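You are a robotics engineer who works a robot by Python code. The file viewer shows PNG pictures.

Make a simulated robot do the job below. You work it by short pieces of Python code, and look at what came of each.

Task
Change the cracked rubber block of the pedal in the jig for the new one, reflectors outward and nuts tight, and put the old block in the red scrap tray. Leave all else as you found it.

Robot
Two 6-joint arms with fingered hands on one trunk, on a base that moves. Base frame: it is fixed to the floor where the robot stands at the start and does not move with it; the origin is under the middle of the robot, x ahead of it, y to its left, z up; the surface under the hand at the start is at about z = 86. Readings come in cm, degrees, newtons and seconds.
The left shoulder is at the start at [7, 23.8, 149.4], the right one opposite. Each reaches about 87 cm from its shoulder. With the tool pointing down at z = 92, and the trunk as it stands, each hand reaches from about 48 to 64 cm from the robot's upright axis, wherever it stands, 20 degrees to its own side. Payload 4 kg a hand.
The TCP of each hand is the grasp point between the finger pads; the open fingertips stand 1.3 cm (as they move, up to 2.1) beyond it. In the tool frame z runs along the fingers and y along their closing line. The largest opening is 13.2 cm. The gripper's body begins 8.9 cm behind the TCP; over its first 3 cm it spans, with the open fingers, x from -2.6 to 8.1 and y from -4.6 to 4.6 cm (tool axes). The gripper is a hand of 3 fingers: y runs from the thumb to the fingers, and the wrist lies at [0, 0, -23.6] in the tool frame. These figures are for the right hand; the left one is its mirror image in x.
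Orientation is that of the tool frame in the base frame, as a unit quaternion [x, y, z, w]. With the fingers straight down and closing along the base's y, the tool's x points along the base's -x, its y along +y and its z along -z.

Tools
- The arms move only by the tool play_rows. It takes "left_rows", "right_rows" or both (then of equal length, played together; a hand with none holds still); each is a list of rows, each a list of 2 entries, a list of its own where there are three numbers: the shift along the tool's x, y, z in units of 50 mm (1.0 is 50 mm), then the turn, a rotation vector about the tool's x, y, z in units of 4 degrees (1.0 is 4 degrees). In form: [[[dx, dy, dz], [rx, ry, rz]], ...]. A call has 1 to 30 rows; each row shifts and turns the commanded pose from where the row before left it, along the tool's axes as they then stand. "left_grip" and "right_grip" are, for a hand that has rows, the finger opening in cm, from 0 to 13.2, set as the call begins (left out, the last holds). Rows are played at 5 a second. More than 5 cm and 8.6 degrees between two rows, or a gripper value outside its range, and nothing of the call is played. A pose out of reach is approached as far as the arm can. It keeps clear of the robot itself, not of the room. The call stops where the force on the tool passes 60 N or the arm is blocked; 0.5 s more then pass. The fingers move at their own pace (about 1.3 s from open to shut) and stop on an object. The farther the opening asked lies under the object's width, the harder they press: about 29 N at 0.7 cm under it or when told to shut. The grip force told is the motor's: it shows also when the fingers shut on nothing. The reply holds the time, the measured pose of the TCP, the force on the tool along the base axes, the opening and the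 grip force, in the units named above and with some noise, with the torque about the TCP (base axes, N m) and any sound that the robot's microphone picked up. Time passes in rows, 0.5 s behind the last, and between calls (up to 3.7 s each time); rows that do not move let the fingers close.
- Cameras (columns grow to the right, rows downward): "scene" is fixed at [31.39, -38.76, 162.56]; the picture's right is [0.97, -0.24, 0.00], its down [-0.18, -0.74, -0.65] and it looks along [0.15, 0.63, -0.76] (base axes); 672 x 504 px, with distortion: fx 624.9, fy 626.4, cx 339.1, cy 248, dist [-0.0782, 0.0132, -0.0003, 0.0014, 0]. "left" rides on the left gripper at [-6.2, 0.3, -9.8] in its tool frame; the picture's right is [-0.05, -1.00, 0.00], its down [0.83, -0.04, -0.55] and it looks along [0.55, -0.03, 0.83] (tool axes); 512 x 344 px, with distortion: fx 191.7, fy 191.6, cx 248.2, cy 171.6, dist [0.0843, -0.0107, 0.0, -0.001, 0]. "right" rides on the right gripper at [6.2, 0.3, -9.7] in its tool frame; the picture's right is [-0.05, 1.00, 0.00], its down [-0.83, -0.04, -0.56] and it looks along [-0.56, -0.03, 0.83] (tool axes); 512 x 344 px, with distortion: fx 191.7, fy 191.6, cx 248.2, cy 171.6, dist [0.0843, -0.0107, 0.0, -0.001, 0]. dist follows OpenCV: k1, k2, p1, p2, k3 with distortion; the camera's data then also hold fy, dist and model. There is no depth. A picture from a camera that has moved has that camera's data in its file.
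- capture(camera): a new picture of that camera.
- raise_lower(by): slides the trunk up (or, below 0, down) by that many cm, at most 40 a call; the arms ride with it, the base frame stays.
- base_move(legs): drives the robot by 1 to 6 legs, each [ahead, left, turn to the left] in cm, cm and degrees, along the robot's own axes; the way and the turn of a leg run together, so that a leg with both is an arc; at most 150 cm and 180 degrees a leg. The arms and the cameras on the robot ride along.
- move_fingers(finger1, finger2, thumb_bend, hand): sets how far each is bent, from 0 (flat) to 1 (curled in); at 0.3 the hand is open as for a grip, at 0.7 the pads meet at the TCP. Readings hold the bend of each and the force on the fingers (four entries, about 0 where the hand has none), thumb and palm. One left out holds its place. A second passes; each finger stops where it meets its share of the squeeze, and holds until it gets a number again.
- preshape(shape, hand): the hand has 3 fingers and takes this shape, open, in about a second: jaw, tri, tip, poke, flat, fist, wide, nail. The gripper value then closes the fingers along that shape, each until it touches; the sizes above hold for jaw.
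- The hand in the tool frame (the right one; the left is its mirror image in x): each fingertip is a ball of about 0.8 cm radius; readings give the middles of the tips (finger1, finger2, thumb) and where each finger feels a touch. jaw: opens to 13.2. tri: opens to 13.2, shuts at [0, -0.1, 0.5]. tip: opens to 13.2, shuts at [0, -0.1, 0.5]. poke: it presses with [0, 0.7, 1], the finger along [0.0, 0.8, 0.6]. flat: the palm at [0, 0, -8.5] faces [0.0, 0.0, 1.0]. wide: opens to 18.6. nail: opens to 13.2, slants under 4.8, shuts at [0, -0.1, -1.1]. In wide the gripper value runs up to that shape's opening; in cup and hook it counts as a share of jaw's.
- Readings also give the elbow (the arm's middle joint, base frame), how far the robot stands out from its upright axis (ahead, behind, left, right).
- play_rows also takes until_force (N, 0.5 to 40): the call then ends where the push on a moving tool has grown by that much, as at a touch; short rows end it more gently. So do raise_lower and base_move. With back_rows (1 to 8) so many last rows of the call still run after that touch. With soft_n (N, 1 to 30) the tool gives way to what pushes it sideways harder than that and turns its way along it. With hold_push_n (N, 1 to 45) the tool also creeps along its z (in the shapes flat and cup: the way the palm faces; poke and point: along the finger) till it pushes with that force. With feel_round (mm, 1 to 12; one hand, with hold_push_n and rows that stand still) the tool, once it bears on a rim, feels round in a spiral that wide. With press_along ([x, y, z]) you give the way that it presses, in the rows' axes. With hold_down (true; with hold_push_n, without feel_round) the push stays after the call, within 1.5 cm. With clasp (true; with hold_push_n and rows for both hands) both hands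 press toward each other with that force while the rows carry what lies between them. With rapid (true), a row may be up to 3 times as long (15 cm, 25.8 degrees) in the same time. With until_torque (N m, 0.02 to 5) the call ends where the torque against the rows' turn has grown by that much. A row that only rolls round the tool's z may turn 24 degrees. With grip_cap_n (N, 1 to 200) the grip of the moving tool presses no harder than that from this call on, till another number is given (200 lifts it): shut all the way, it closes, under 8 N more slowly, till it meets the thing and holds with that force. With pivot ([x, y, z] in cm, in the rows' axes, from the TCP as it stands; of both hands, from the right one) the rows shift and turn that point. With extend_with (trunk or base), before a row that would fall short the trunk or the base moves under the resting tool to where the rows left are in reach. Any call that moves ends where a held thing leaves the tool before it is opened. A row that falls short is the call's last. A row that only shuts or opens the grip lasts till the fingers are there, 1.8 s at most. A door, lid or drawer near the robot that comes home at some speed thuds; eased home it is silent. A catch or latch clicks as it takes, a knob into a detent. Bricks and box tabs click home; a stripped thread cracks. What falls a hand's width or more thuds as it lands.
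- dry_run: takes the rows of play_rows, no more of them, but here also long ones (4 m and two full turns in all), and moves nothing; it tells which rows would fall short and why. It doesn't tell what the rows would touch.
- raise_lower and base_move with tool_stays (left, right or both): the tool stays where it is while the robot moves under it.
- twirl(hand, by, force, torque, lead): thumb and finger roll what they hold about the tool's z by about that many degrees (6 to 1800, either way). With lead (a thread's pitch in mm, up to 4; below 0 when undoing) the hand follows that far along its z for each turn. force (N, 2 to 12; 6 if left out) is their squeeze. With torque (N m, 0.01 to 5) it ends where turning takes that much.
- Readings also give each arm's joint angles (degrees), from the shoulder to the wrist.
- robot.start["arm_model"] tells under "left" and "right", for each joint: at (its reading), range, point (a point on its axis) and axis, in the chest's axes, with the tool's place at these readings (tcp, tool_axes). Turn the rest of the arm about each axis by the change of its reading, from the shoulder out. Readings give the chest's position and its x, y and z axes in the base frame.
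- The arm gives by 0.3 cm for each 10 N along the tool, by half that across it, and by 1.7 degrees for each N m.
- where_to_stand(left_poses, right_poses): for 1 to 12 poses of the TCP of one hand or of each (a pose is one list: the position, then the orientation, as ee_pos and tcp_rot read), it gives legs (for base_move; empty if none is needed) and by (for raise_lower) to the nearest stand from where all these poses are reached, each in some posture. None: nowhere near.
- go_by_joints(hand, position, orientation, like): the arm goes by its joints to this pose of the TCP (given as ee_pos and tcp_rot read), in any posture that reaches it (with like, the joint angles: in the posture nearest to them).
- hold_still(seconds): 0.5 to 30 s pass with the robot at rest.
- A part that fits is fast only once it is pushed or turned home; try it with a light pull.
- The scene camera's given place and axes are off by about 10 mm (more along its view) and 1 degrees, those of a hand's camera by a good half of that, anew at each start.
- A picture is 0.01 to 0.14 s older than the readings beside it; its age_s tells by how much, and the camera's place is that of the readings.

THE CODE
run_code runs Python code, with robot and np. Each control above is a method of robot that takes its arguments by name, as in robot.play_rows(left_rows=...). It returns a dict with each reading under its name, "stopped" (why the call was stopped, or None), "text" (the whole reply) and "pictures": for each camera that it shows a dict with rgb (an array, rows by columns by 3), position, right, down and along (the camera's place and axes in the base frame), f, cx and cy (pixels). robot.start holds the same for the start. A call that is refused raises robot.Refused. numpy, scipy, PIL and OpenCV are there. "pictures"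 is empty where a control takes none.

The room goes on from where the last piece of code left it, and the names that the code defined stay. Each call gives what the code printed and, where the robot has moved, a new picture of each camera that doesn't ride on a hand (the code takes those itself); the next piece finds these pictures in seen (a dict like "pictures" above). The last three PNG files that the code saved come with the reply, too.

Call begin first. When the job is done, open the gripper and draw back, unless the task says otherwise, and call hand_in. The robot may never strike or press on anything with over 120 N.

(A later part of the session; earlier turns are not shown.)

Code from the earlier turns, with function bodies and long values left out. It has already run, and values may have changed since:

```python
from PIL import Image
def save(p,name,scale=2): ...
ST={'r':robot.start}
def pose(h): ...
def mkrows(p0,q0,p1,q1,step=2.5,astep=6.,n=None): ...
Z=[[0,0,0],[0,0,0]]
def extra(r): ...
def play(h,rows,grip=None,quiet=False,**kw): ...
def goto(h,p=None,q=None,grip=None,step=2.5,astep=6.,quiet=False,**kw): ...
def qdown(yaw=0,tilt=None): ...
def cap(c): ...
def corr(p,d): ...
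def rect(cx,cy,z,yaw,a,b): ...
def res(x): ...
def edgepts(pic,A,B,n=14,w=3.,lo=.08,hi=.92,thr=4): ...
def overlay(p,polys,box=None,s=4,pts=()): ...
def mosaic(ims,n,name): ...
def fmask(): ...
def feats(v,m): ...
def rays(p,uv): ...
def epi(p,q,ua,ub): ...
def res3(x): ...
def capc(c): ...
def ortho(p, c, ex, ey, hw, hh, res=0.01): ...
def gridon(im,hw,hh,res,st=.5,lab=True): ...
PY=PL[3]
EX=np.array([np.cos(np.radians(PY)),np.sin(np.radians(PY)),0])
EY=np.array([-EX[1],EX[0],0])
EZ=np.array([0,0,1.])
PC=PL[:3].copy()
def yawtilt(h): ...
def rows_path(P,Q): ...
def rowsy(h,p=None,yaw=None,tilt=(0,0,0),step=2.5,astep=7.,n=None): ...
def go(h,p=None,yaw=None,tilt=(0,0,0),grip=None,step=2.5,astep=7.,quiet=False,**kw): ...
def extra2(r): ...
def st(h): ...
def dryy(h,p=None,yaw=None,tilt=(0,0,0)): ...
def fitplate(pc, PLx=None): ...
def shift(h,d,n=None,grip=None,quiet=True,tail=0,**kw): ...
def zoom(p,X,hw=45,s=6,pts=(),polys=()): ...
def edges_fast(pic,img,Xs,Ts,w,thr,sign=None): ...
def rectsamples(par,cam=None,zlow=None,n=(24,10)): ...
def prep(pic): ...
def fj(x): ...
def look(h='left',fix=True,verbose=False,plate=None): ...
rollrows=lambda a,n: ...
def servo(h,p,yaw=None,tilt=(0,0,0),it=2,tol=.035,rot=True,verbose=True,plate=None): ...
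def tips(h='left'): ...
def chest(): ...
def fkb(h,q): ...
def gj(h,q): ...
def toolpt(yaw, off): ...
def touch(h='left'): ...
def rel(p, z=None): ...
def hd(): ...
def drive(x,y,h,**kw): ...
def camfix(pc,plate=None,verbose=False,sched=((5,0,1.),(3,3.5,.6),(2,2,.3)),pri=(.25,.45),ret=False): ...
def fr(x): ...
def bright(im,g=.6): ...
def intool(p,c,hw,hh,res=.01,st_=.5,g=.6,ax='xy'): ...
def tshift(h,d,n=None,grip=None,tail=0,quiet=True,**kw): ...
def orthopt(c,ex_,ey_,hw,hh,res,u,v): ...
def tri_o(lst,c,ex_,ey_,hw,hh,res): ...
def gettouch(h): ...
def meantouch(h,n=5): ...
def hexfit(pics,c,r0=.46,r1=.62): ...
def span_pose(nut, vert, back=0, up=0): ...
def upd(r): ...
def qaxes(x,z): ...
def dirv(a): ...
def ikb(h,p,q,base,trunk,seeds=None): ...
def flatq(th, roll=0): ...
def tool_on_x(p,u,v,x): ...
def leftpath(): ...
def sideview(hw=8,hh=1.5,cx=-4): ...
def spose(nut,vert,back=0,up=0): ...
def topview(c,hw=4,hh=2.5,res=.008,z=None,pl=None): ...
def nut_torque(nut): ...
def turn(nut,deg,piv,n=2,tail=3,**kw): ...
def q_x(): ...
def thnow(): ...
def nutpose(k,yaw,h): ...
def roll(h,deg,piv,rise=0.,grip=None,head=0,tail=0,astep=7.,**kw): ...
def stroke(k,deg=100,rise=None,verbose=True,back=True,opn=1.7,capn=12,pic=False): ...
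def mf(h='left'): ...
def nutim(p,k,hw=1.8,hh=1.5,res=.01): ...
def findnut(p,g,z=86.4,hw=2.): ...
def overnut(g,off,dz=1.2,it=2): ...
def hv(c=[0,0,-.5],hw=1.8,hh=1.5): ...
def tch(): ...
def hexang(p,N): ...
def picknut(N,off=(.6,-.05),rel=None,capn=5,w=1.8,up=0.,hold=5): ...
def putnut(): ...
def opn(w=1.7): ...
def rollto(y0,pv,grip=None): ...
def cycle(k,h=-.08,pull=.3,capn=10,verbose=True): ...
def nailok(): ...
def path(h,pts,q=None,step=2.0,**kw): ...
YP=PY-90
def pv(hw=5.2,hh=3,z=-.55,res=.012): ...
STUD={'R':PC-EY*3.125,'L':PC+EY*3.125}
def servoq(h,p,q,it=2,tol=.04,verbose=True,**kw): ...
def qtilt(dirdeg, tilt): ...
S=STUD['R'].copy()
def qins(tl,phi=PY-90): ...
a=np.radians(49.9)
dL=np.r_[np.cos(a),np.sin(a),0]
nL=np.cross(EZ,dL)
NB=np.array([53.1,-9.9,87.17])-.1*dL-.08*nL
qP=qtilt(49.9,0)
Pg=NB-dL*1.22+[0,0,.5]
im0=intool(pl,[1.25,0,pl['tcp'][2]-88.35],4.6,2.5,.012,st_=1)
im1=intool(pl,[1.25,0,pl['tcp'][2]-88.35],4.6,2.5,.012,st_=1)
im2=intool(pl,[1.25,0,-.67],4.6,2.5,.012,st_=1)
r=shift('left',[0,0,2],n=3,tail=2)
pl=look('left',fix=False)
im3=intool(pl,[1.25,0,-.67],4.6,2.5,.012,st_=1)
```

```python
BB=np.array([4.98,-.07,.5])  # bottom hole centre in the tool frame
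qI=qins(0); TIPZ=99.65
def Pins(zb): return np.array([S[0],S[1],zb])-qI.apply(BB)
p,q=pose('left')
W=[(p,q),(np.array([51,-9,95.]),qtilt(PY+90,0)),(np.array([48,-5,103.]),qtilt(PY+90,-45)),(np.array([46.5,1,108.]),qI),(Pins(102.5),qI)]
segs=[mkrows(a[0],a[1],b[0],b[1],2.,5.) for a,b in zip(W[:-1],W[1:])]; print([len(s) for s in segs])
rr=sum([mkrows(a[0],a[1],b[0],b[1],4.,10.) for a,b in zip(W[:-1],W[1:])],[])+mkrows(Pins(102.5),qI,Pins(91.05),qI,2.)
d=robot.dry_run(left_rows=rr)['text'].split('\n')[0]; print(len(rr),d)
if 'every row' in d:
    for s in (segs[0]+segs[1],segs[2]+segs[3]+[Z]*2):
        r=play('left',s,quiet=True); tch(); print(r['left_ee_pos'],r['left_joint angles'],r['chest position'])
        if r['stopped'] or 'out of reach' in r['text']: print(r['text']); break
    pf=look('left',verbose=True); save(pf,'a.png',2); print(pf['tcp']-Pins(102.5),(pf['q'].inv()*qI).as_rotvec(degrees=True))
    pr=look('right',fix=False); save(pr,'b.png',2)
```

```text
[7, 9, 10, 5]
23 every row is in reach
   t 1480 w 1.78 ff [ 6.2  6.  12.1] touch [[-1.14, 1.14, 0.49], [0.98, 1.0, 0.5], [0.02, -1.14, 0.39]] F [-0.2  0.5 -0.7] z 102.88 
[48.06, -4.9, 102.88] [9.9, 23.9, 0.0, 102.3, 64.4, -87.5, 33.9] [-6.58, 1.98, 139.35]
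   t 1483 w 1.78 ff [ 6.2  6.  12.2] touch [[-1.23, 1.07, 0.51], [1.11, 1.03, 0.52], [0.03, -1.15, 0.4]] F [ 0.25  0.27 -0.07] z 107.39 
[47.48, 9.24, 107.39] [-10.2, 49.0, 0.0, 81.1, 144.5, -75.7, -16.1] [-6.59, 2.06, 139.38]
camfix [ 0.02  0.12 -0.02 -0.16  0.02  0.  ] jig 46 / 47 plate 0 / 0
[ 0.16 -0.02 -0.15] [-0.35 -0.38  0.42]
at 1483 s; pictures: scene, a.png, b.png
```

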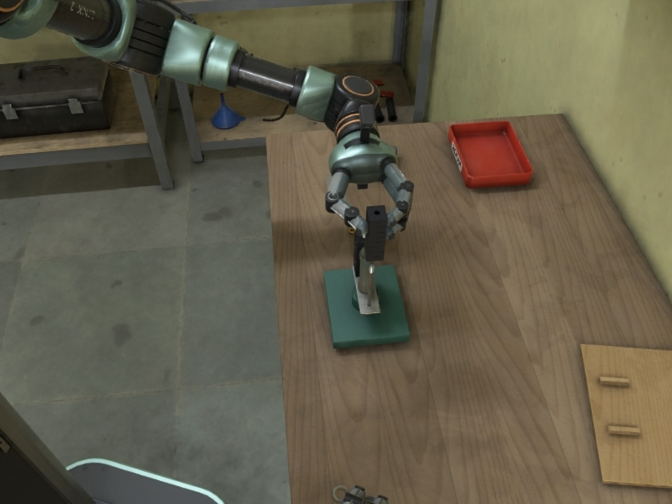

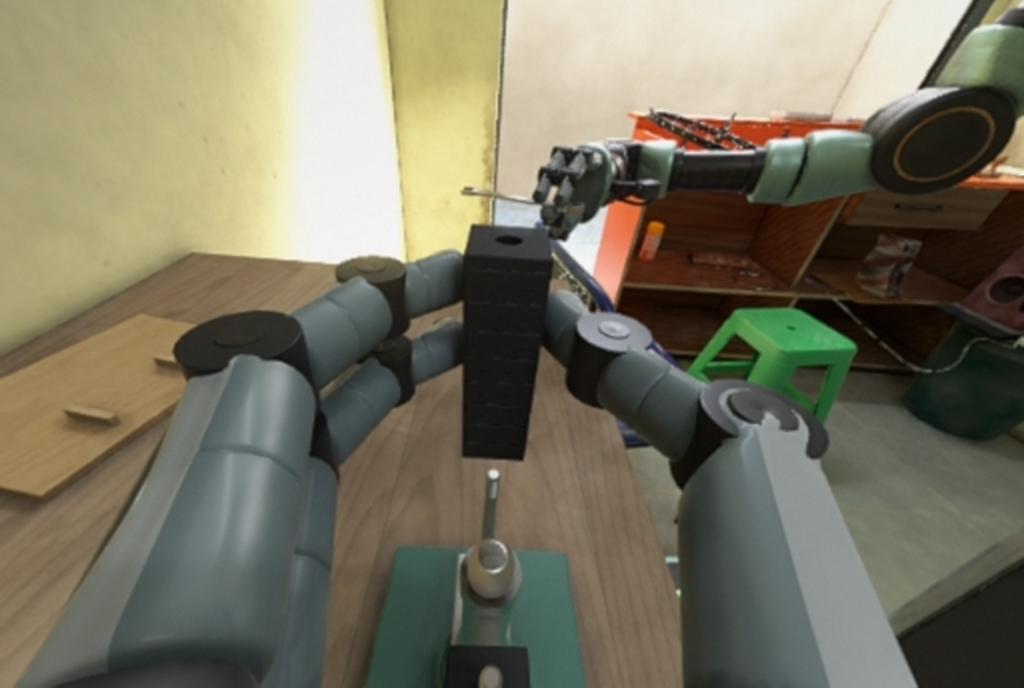

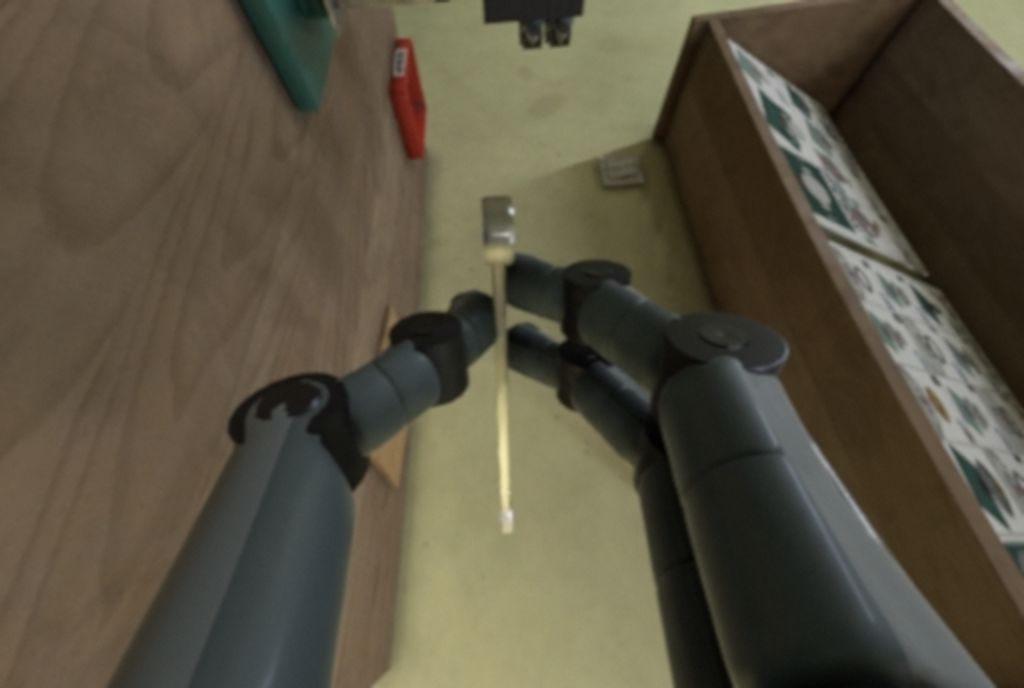

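```python
def blockpolys(pf):
    T=lambda a: pf['tcp']+pf['q'].apply(a)
    near=[T([x,y,-.67]) for x,y in ((-2.43,-1.14),(4.98,-1.14),(4.98,1.0),(-2.43,1.0),(-2.43,-1.14))]
    top=[T([-2.43,y,z]) for y,z in ((-1.14,-.67),(-1.14,1.68),(1.0,1.68),(1.0,-.67))]
    return [np.array(near),np.array(top)]
def circ(c,r): a=np.linspace(0,2*np.pi,25); return np.array(c)+r*np.c_[np.cos(a),np.sin(a),0*a]
def pedpolys():
    return [circ([S[0],S[1],TIPZ],.24),circ([S[0],S[1],91.05],.3),circ([PC[0],PC[1],99.6],.55),circ([PC[0],PC[1],98.48],1.13),circ([STUD['L'][0],STUD['L'][1],TIPZ],.24)]
pf=servoq('left',Pins(102.0),qI,tol=.025,it=3)
def ov(pf,box,s): 
    o=overlay(pf,blockpolys(pf)+pedpolys(),box,s,()); return np.array(o)
mosaic([ov(pf,(215,100,290,240),7),ov(pf,(210,204,285,344),7)],2,'a.png')
```

```text
servo err [ 0.04  0.02 -0.  ] [ 0.05  0.26 -0.13]
at 1486 s; pictures: scene, a.png
```

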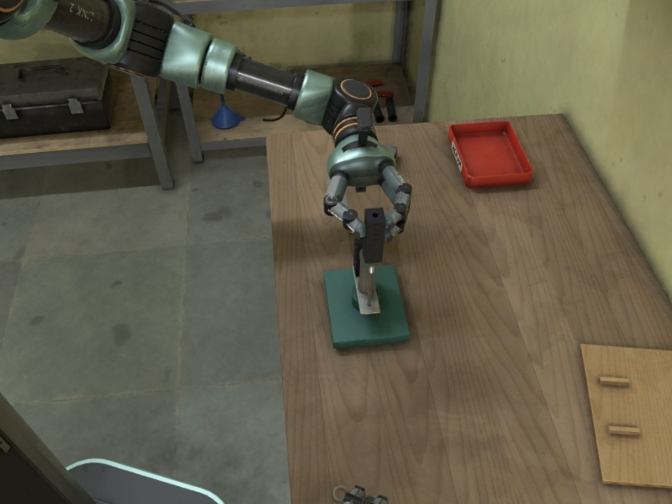

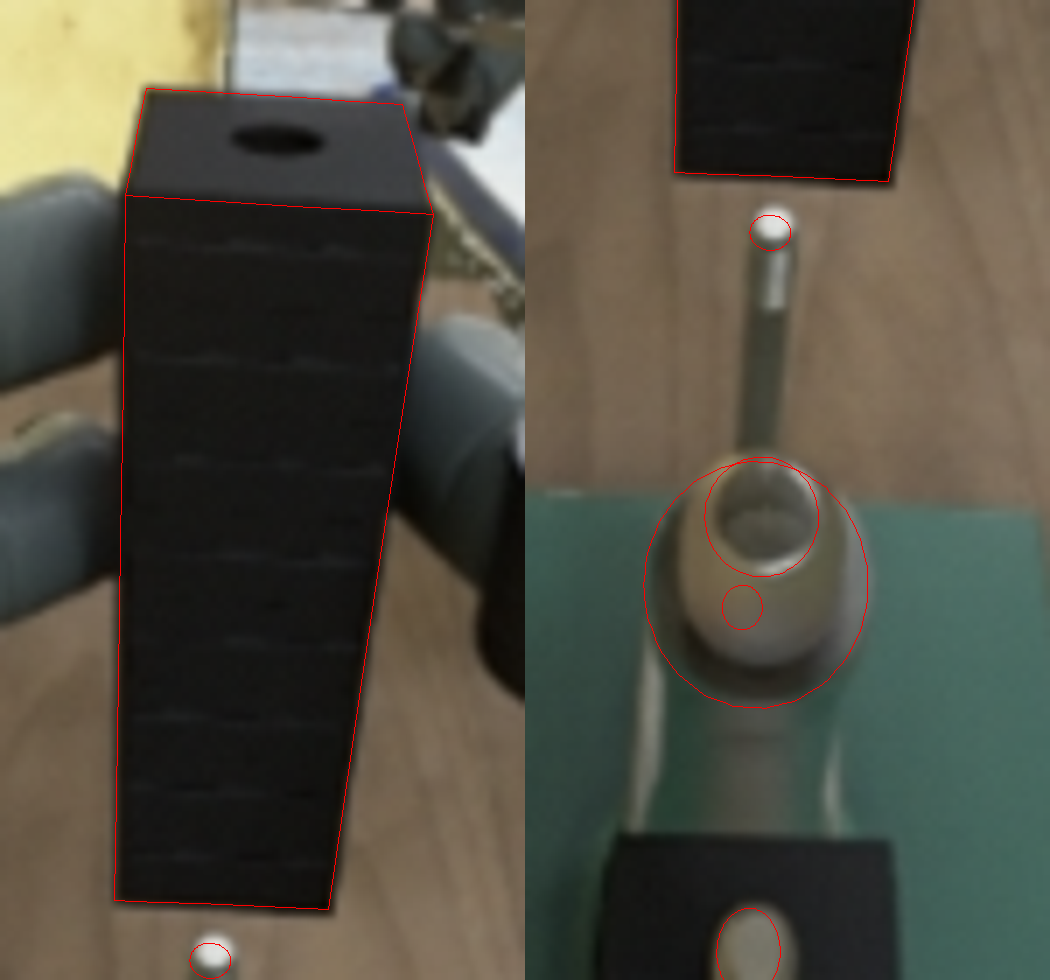

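```python
r=shift('left',[0,0,-1.8],n=4,tail=1,until_force=2.5); 
pf=look('left'); print(pf['tcp']-Pins(100.2))
e=Pins(100.2)+[-.04,0,0]-pf['tcp']; e[2]=0
if np.linalg.norm(e)>.05: shift('left',e,tail=1); pf=look('left'); print(pf['tcp']-Pins(100.2))
r=shift('left',[0,0,-2.0],n=16,until_force=2.5); tch()
pf=look('left'); print('bottom z',(pf['tcp']+pf['q'].apply(BB))-[S[0],S[1],0])
mosaic([ov(pf,(205,100,300,320),4)],1,'a.png')
```

```text
[ 0.1  -0.04  0.  ]
[-0.22  0.02 -0.03]
   t 1491 w 1.82 ff [ 6.1  6.8 12.6] touch [[-1.11, 1.0, 0.51], [1.26, 0.9, 0.52], [0.01, -1.18, 0.38]] F [ 0.8 -0.6  0.9] z 103.41 
bottom z [-0.13  0.01 98.24]
at 1491 s; pictures: scene, a.png
```

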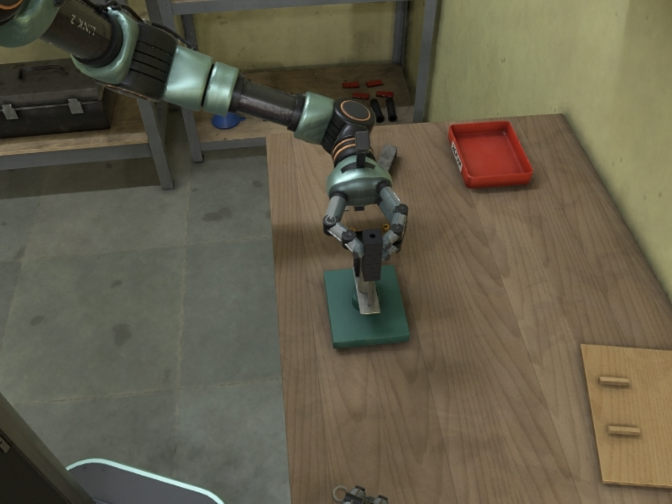

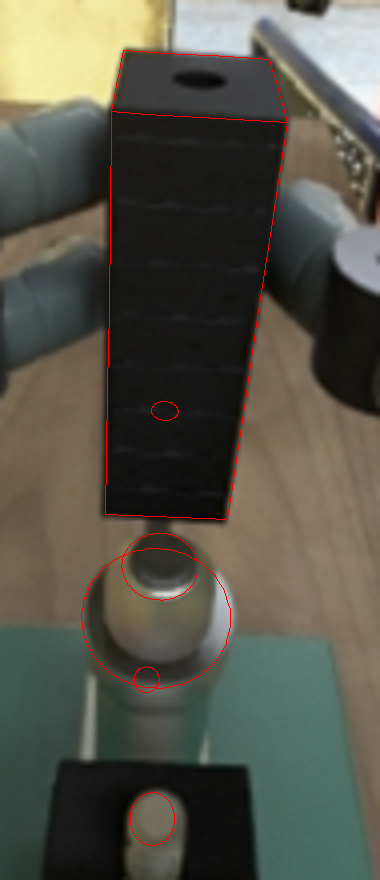

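```python
r=shift('left',[.08,0,-3.5],n=10,until_force=4,tail=2); tch()
pf=look('left'); print('bottom',(pf['tcp']+pf['q'].apply(BB))-[S[0],S[1],0]); save(pf,'a.png',2)
if not r['stopped']:
    r=shift('left',[0,0,-2.6],n=8,until_force=4,tail=2); tch()
    pf=look('left'); print('bottom',(pf['tcp']+pf['q'].apply(BB))-[S[0],S[1],0]); save(pf,'b.png',2)
```

```text
t 1494 w 1.84 ff [ 7.1  6.5 13.6] touch [[-1.18, 0.93, 0.46], [1.22, 1.01, 0.55], [0.09, -1.1, 0.43]] F [-0.05  0.72 -0.05] z 99.81 
bottom [-0.   -0.01 94.65]
   t 1496 w 1.85 ff [ 7.2  6.4 13.5] touch [[-1.26, 1.05, 0.51], [1.24, 0.99, 0.5], [-0.03, -1.18, 0.4]] F [ 0.2   1.27 -0.2 ] z 97.51 
bottom [ 0.07 -0.03 92.05]
at 1496 s; pictures: scene, a.png, b.png
```

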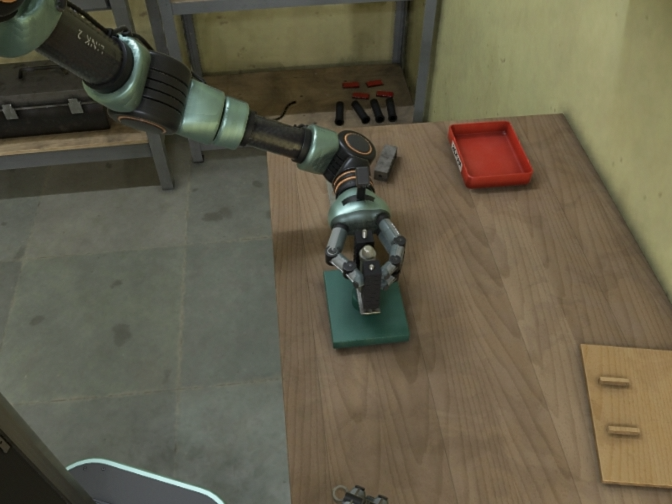

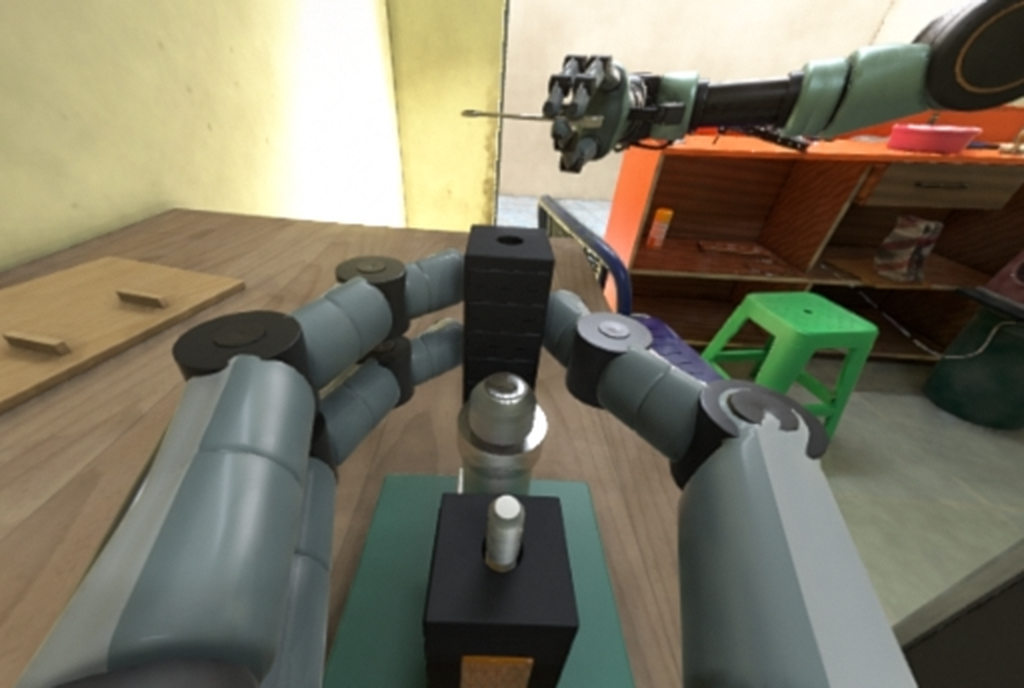

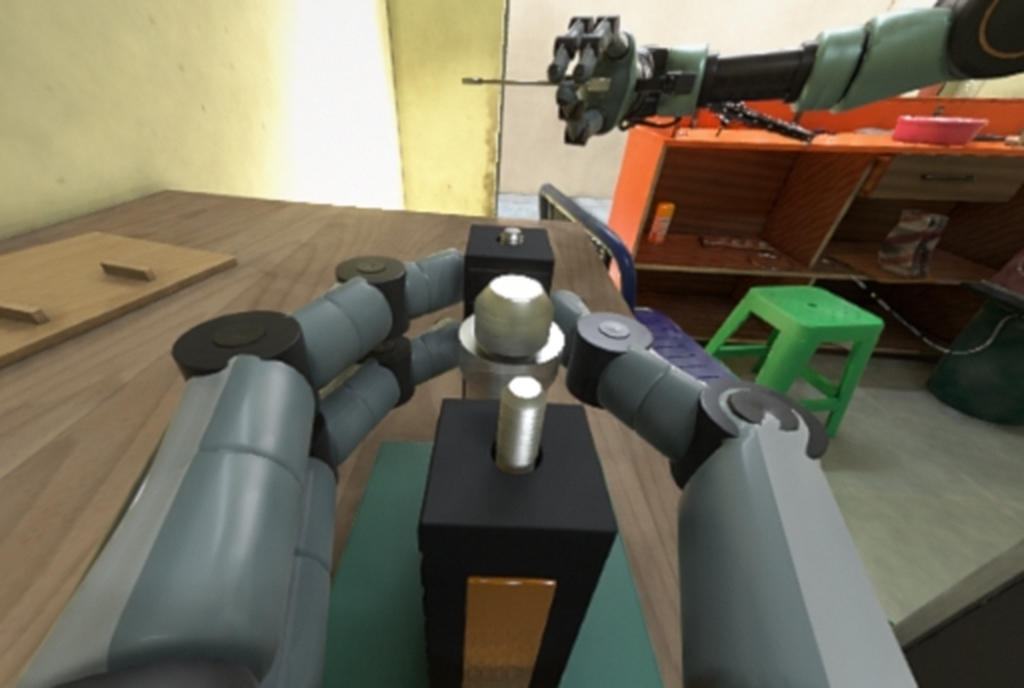

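```python
r=shift('left',[0,0,-1.4],n=10,until_force=3); tch()
pf=look('left'); print('bottom',(pf['tcp']+pf['q'].apply(BB))-[S[0],S[1],0])
opn(4.0); r=shift('left',[0,0,9],n=8,until_force=5,tail=1); print(r['stopped'])
pf=look('left'); save(pf,'a.png',2)
Image.fromarray(gridon(bright(ortho(pf,[PC[0],PC[1],98.48],EY,-EX,5.5,2.5,.008),.6),5.5,2.5,.008)).save('b.png')
```

```text
t 1498 w 1.85 ff [ 7.1  6.4 13.9] touch [[-1.25, 0.94, 0.52], [1.29, 1.03, 0.51], [0.0, -1.16, 0.38]] F [0.4 0.3 1.8] z 96.31 stopped in row 9 (left hand): the force on the tool changed by as much as was asked; the commanded pose now lies on the row's line, as far along as the tool got
bottom [ 0.04 -0.02 91.08]
None
at 1504 s; pictures: scene, a.png, b.png
```

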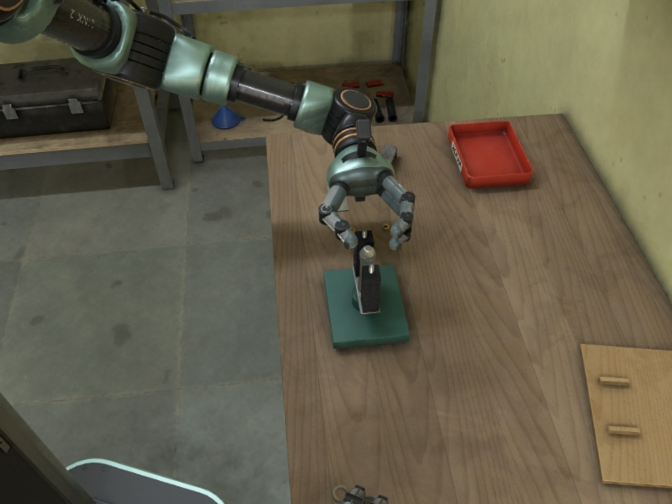

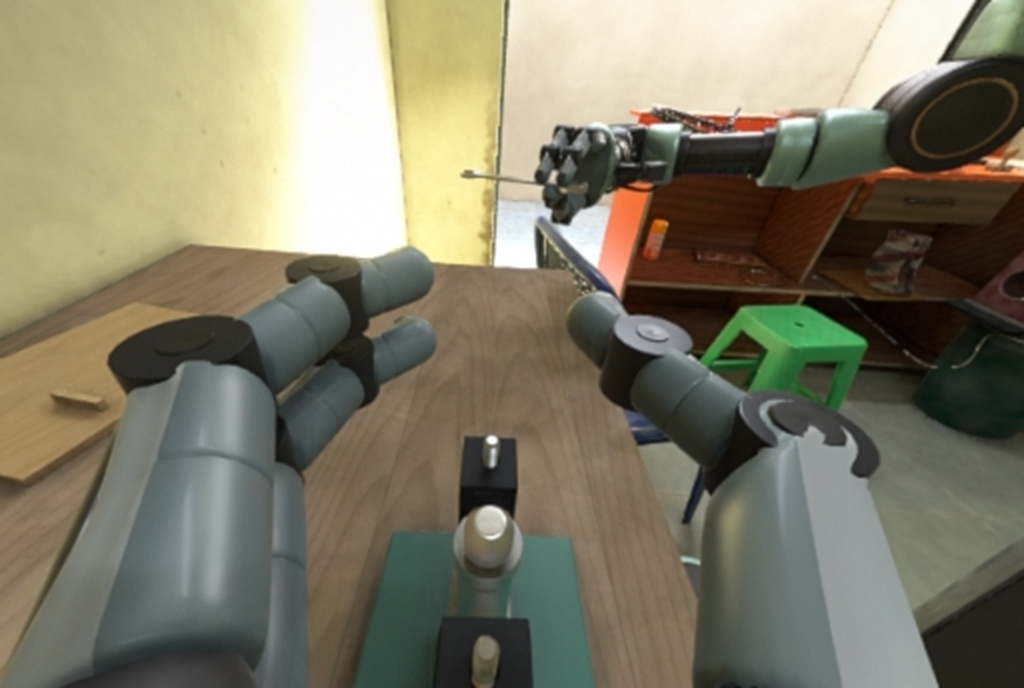

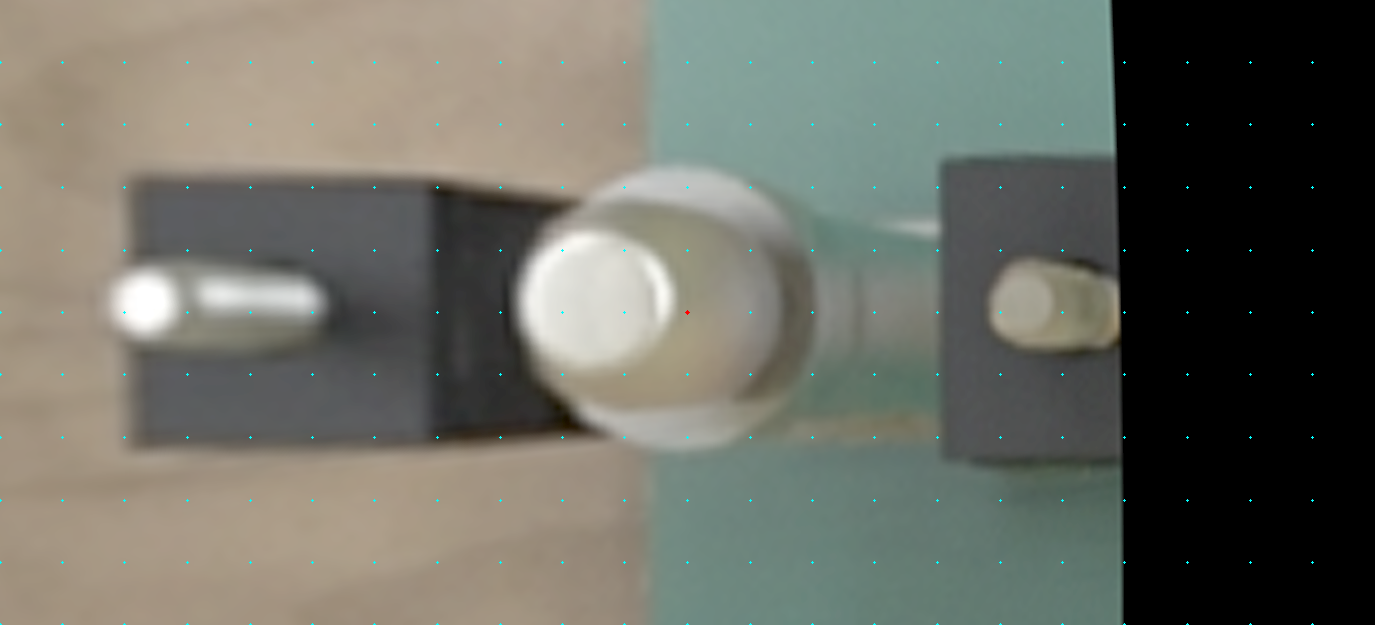

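```python
r=upd(robot.raise_lower(by=7)); print(r['chest position'],pose('left')[0],pose('right')[0])
goto('left',np.array([S[0],S[1],104.]),qdown(PY-90),step=2,astep=6,quiet=True); st('left'); print(ST['r']['left_joint angles'],[l for l in ST['r']['text'].split('\n') if 'allow' in l or 'reach' in l])
p,q=pose('left'); P0=np.array([S[0],S[1],98.2])
W=[(p,q),(P0,qdown(PY-90)),(P0,qdown(PY-137)),(P0+[0,0,4],qdown(PY-137)),(P0+[0,0,4],qdown(PY-227)),(P0,qdown(PY-227)),(P0,qdown(PY-270))]
rr=sum([mkrows(a[0],a[1],b[0],b[1],4.,15.) for a,b in zip(W[:-1],W[1:])],[]); print(len(rr),robot.dry_run(left_rows=rr)['text'].split('\n')[0])
```

```text
[-6.5, 2.13, 146.28] [ 47.31   9.31 112.32] [ 38.41 -21.42 109.72]
left t 1509.2 pos [47.12, 8.73, 103.79] yaw -96.3 tilt [-0.1 -0.1] F [0.0, 0.5, 0.4] T [0.0, -0.01, -0.01] w 3.98 g 0.0 
[8.7, 17.5, 0.0, 107.8, 19.3, -115.4, 27.7] ["left joints allow a turn about the tool's z of: [200.0, -140.0]"]
18 every row is in reach
at 1509 s; pictures: scene
```

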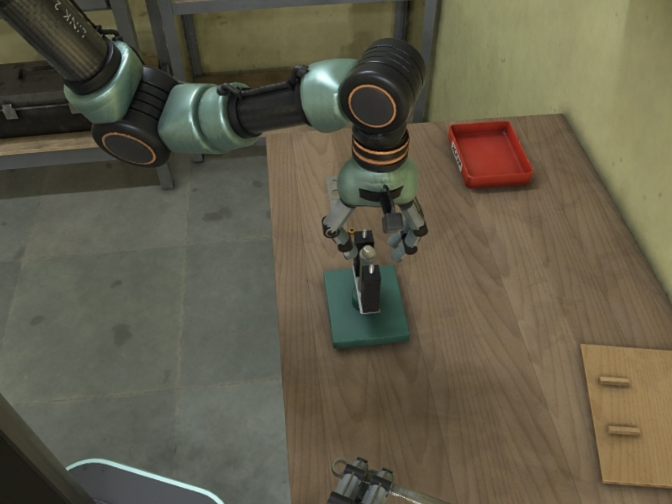

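```python
def topblk(pf): return gridon(bright(ortho(pf,[PC[0],PC[1],98.48],EY,-EX,5.5,2.8,.012),.6),5.5,2.8,.012)
PB=[0,-.06,0]
opn(3.4)
pf=servo('left',np.array([S[0],S[1],101.])-qdown(PY-90).apply(PB),PY-90)
r=shift('left',[0,0,-2.8],n=6,until_force=3,tail=1); print(r['stopped'])
pf=servo('left',P0-qdown(PY-90).apply(PB),PY-90); ims=[topblk(pf)]
r=play('left',[Z]*8,0,quiet=True,grip_cap_n=7); tch(); ims+=[topblk(look('left'))]
r=roll('left',-47,PB,astep=4,tail=2,until_force=5); tch(); ims+=[topblk(look('left'))]
opn(3.0); r=shift('left',[0,0,4],n=5,until_force=4,tail=1); print(r['stopped']); ims+=[topblk(look('left'))]
mosaic(ims,2,'a.png')
```

```text
servo err [-0.05  0.08  0.03] [ 0.07  0.08 -0.21]
None
servo err [-0.05  0.05  0.02] [ 0.12  0.24 -0.02]
   t 1518 w 1.68 ff [3.6 3.9 7.5] touch [[-1.24, 1.04, 0.59], [1.22, 1.01, 0.6], [-0.02, -1.22, 0.39]] F [0.21 0.14 0.2 ] z 98.18 
   t 1521 w 1.64 ff [3.6 4.  7.5] touch [[-1.21, 1.03, 0.57], [1.1, 1.01, 0.66], [0.01, -1.18, 0.4]] F [ 0.08 -0.37  0.31] z 98.18 
None
at 1525 s; pictures: scene, a.png
```

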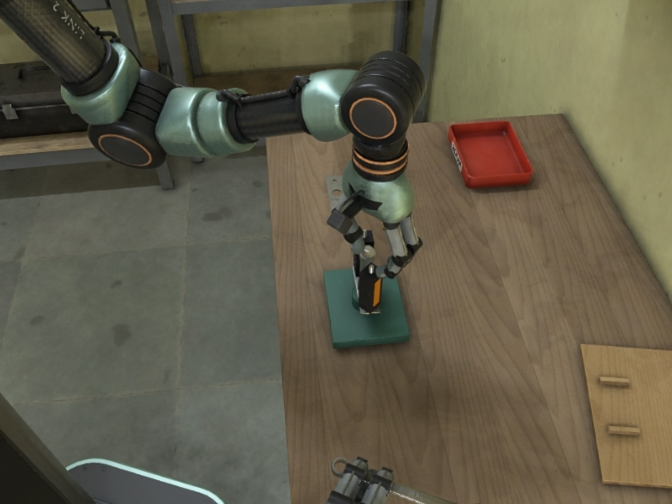

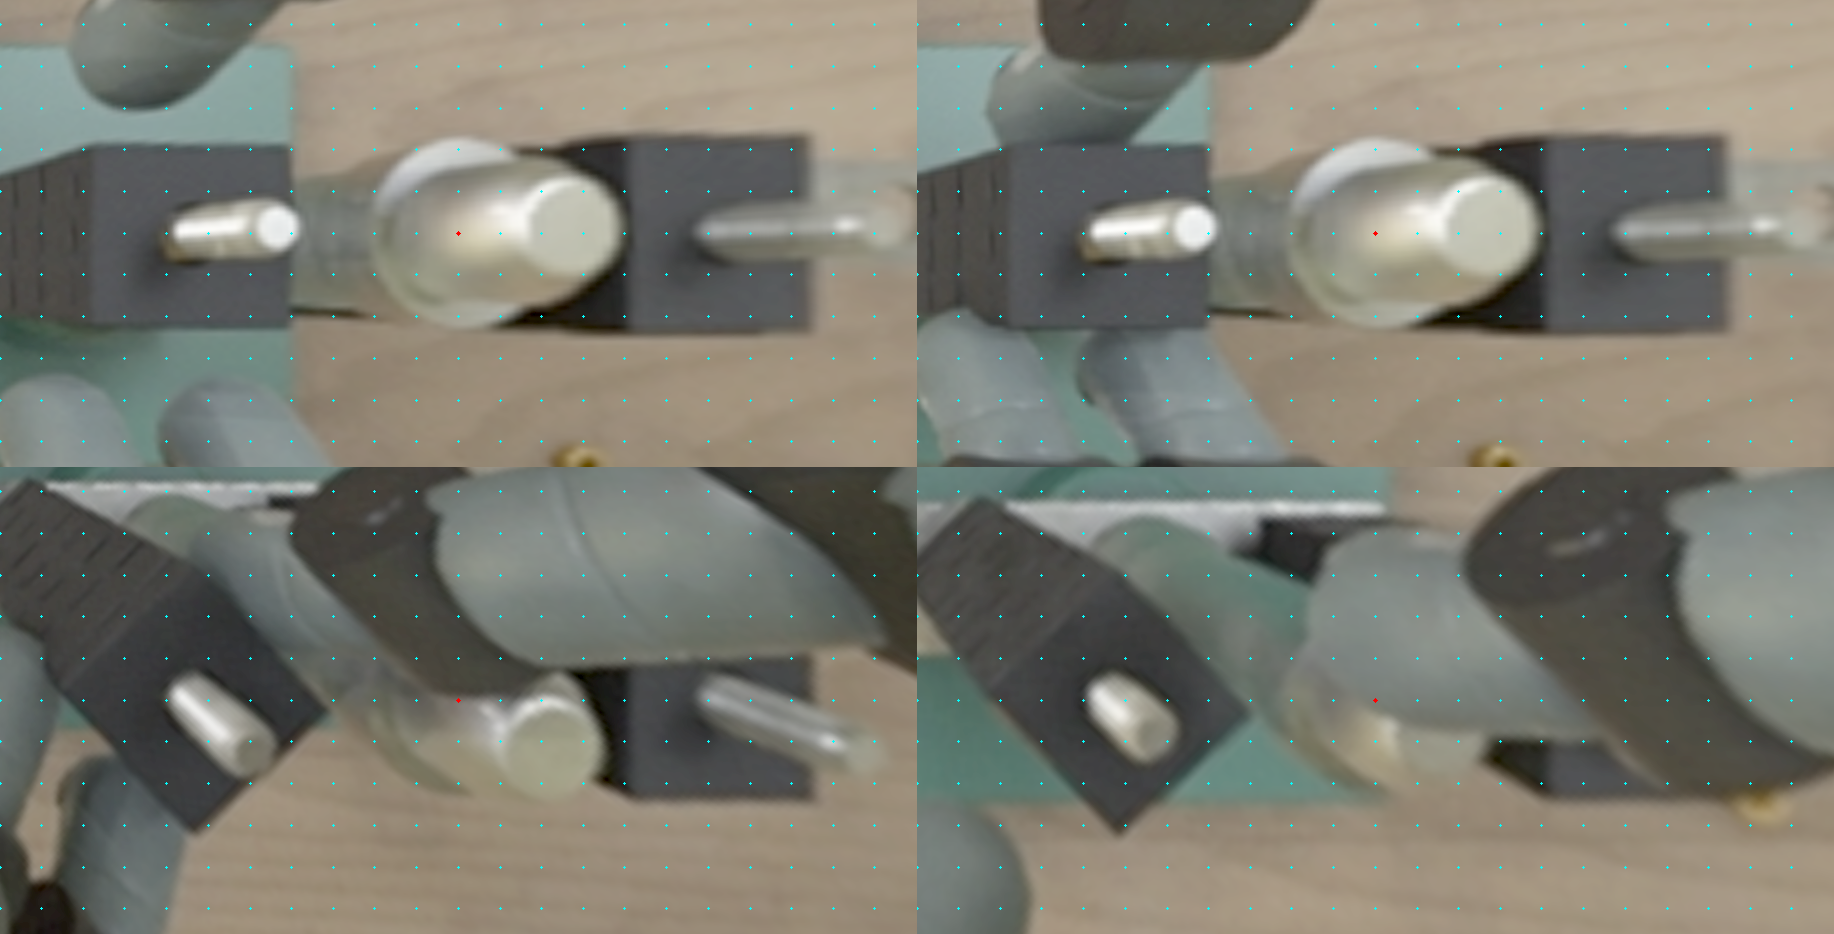

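```python
roll('left',-90,PB,grip=3.3,astep=8,tail=1)
Y2=PY-227
pf=servo('left',np.array([S[0],S[1],101.])-qdown(Y2).apply(PB),Y2); ims=[topblk(pf)]
r=shift('left',[0,0,-2.8],n=8,until_force=2.5,tail=1); print(r['stopped'])
if not r['stopped']:
    pf=servo('left',P0-qdown(Y2).apply(PB),Y2,it=1); ims+=[topblk(pf)]
    r=play('left',[Z]*8,0,quiet=True,grip_cap_n=7); tch()
    r=roll('left',-43,PB,astep=4,tail=2,until_force=5); tch(); ims+=[topblk(look('left'))]
    opn(3.4); r=shift('left',[0,0,4],n=5,until_force=4,tail=1); print(r['stopped']); pf=look('left'); ims+=[topblk(pf)]
mosaic(ims,2,'a.png'); st('left')
```

```text
servo err [ 0.01 -0.   -0.03] [-0.15  0.06 -0.01]
None
servo err [ 0.    0.02 -0.07] [-0.2  -0.02 -0.01]
   t 1533 w 2.17 ff [2.9 2.6 6.4] touch [[-1.08, 1.34, 0.46], [1.09, 1.27, 0.45], [0.0, -1.11, 0.37]] F [0.51 0.52 0.12] z 98.25 
   t 1536 w 2.08 ff [2.8 3.3 6. ] touch [[-1.05, 1.31, 0.55], [1.11, 1.23, 0.45], [0.1, -1.08, 0.42]] F [ 0.37 -0.14  0.56] z 98.23 
None
left t 1539.5 pos [47.19, 8.91, 102.13] yaw -276.0 tilt [-0.1 -0.1] F [-0.3, 0.2, 0.1] T [0.0, -0.02, -0.03] w 3.31 g 0.0
at 1540 s; pictures: scene, a.png
```

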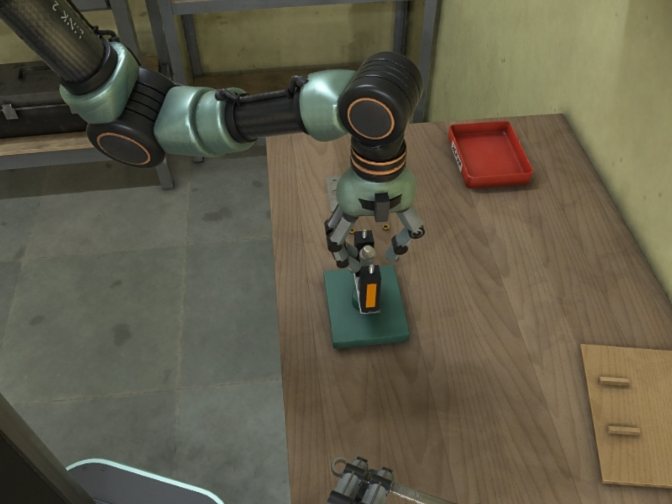

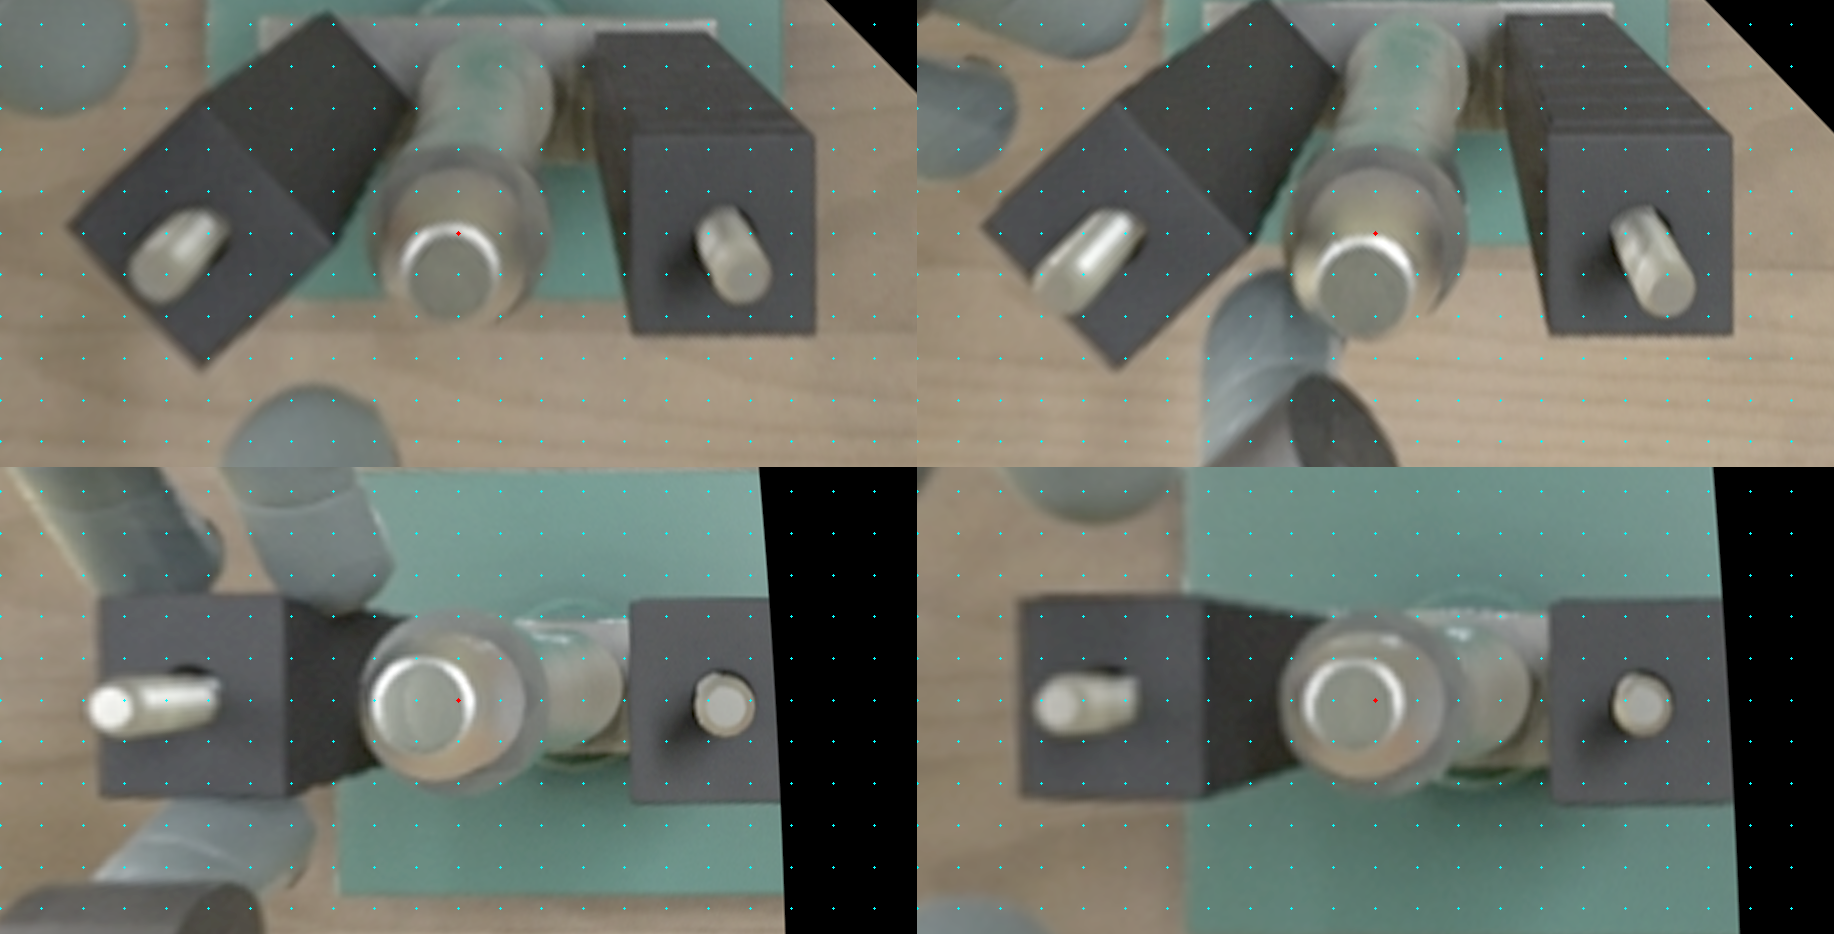

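```python
shift('left',[1.5,0,1.5]); roll('left',180,[0,0,0],astep=8)
r=drive(-9,2.9,-12.8); print(pose('left')[0],pose('right')[0],r['chest position'])
r=upd(robot.preshape(shape='nail',hand='left'))
go('left',[49,33,101],YP,grip=4.0,quiet=True); go('left',[49.0,36.9,89.0],YP)
pl=look('left',fix=False); print(pl['tcp'])
Image.fromarray(intool(pl,[0,0,pl['tcp'][2]-86.25],5.2,2.5,.008,st_=.5)).save('a.png')
```

```text
base [-9.0, 3.24, -12.8] None [53.2, 25.1, 40.0, 29.3]
[ 42.68  24.14 103.77] [ 40.79  -8.1  109.71] [-8.86, 2.78, 146.31]
left t 1552.1 pos [48.94, 37.11, 88.96] yaw -96.3 tilt [-0.1  0.1] F [-0.3, 0.1, 0.0] T [0.05, -0.01, 0.0] w 3.97 g 0.1 
[48.94 36.84 89.  ]
at 1552 s; pictures: scene, a.png
```

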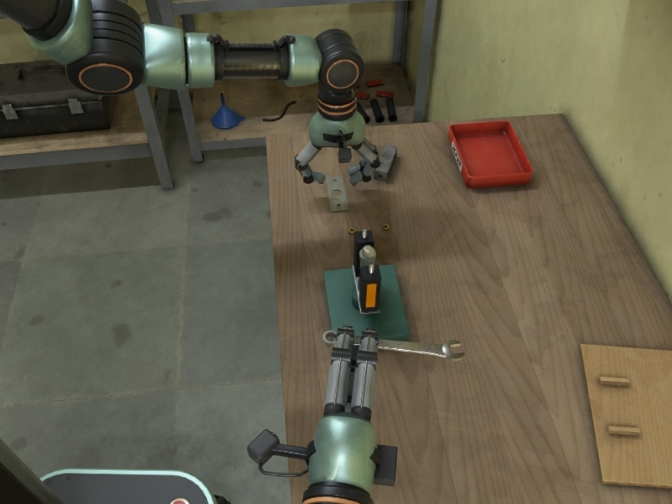

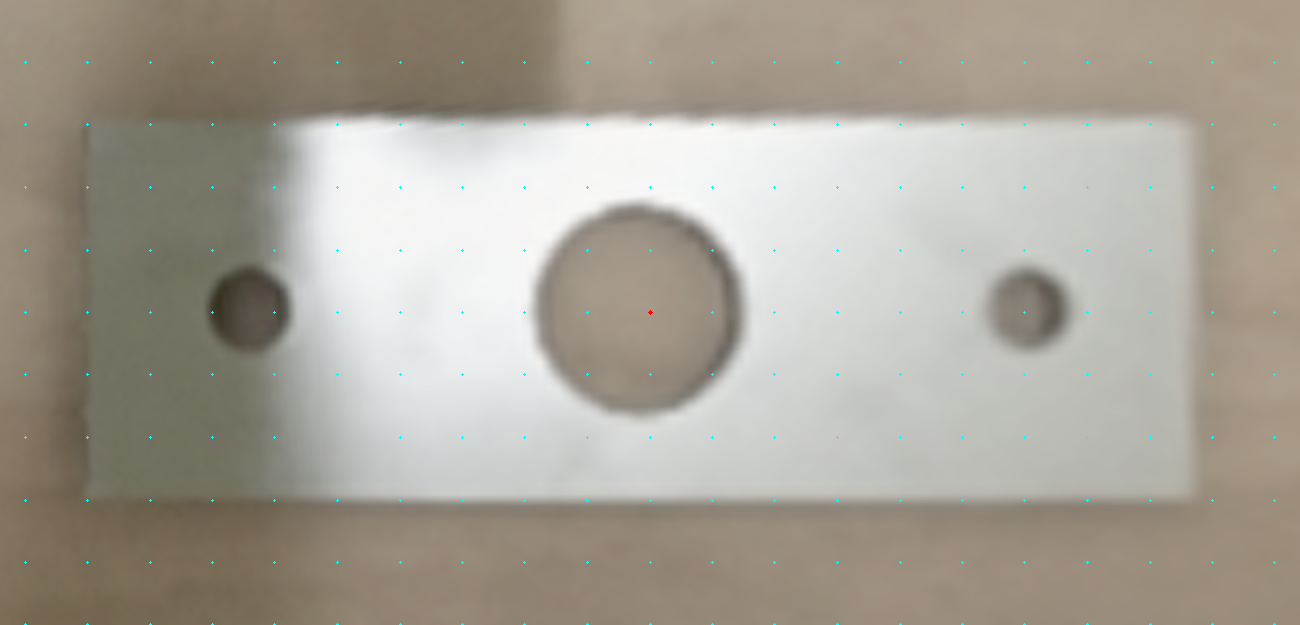

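```python
opn(3.3); r=tshift('left',[-.08,.03,2.2],n=6,until_force=2,tail=1); print(r['stopped'])
pl=look('left',fix=False); save(pl,'a.png',2); ps=cap('scene'); Image.fromarray(zoom(ps,[53,38,88],60,7)).save('b.png'); print(pl['tcp'])
```

```text
None
[49.12 36.74 86.6 ]
at 1555 s; pictures: scene, a.png, b.png
```

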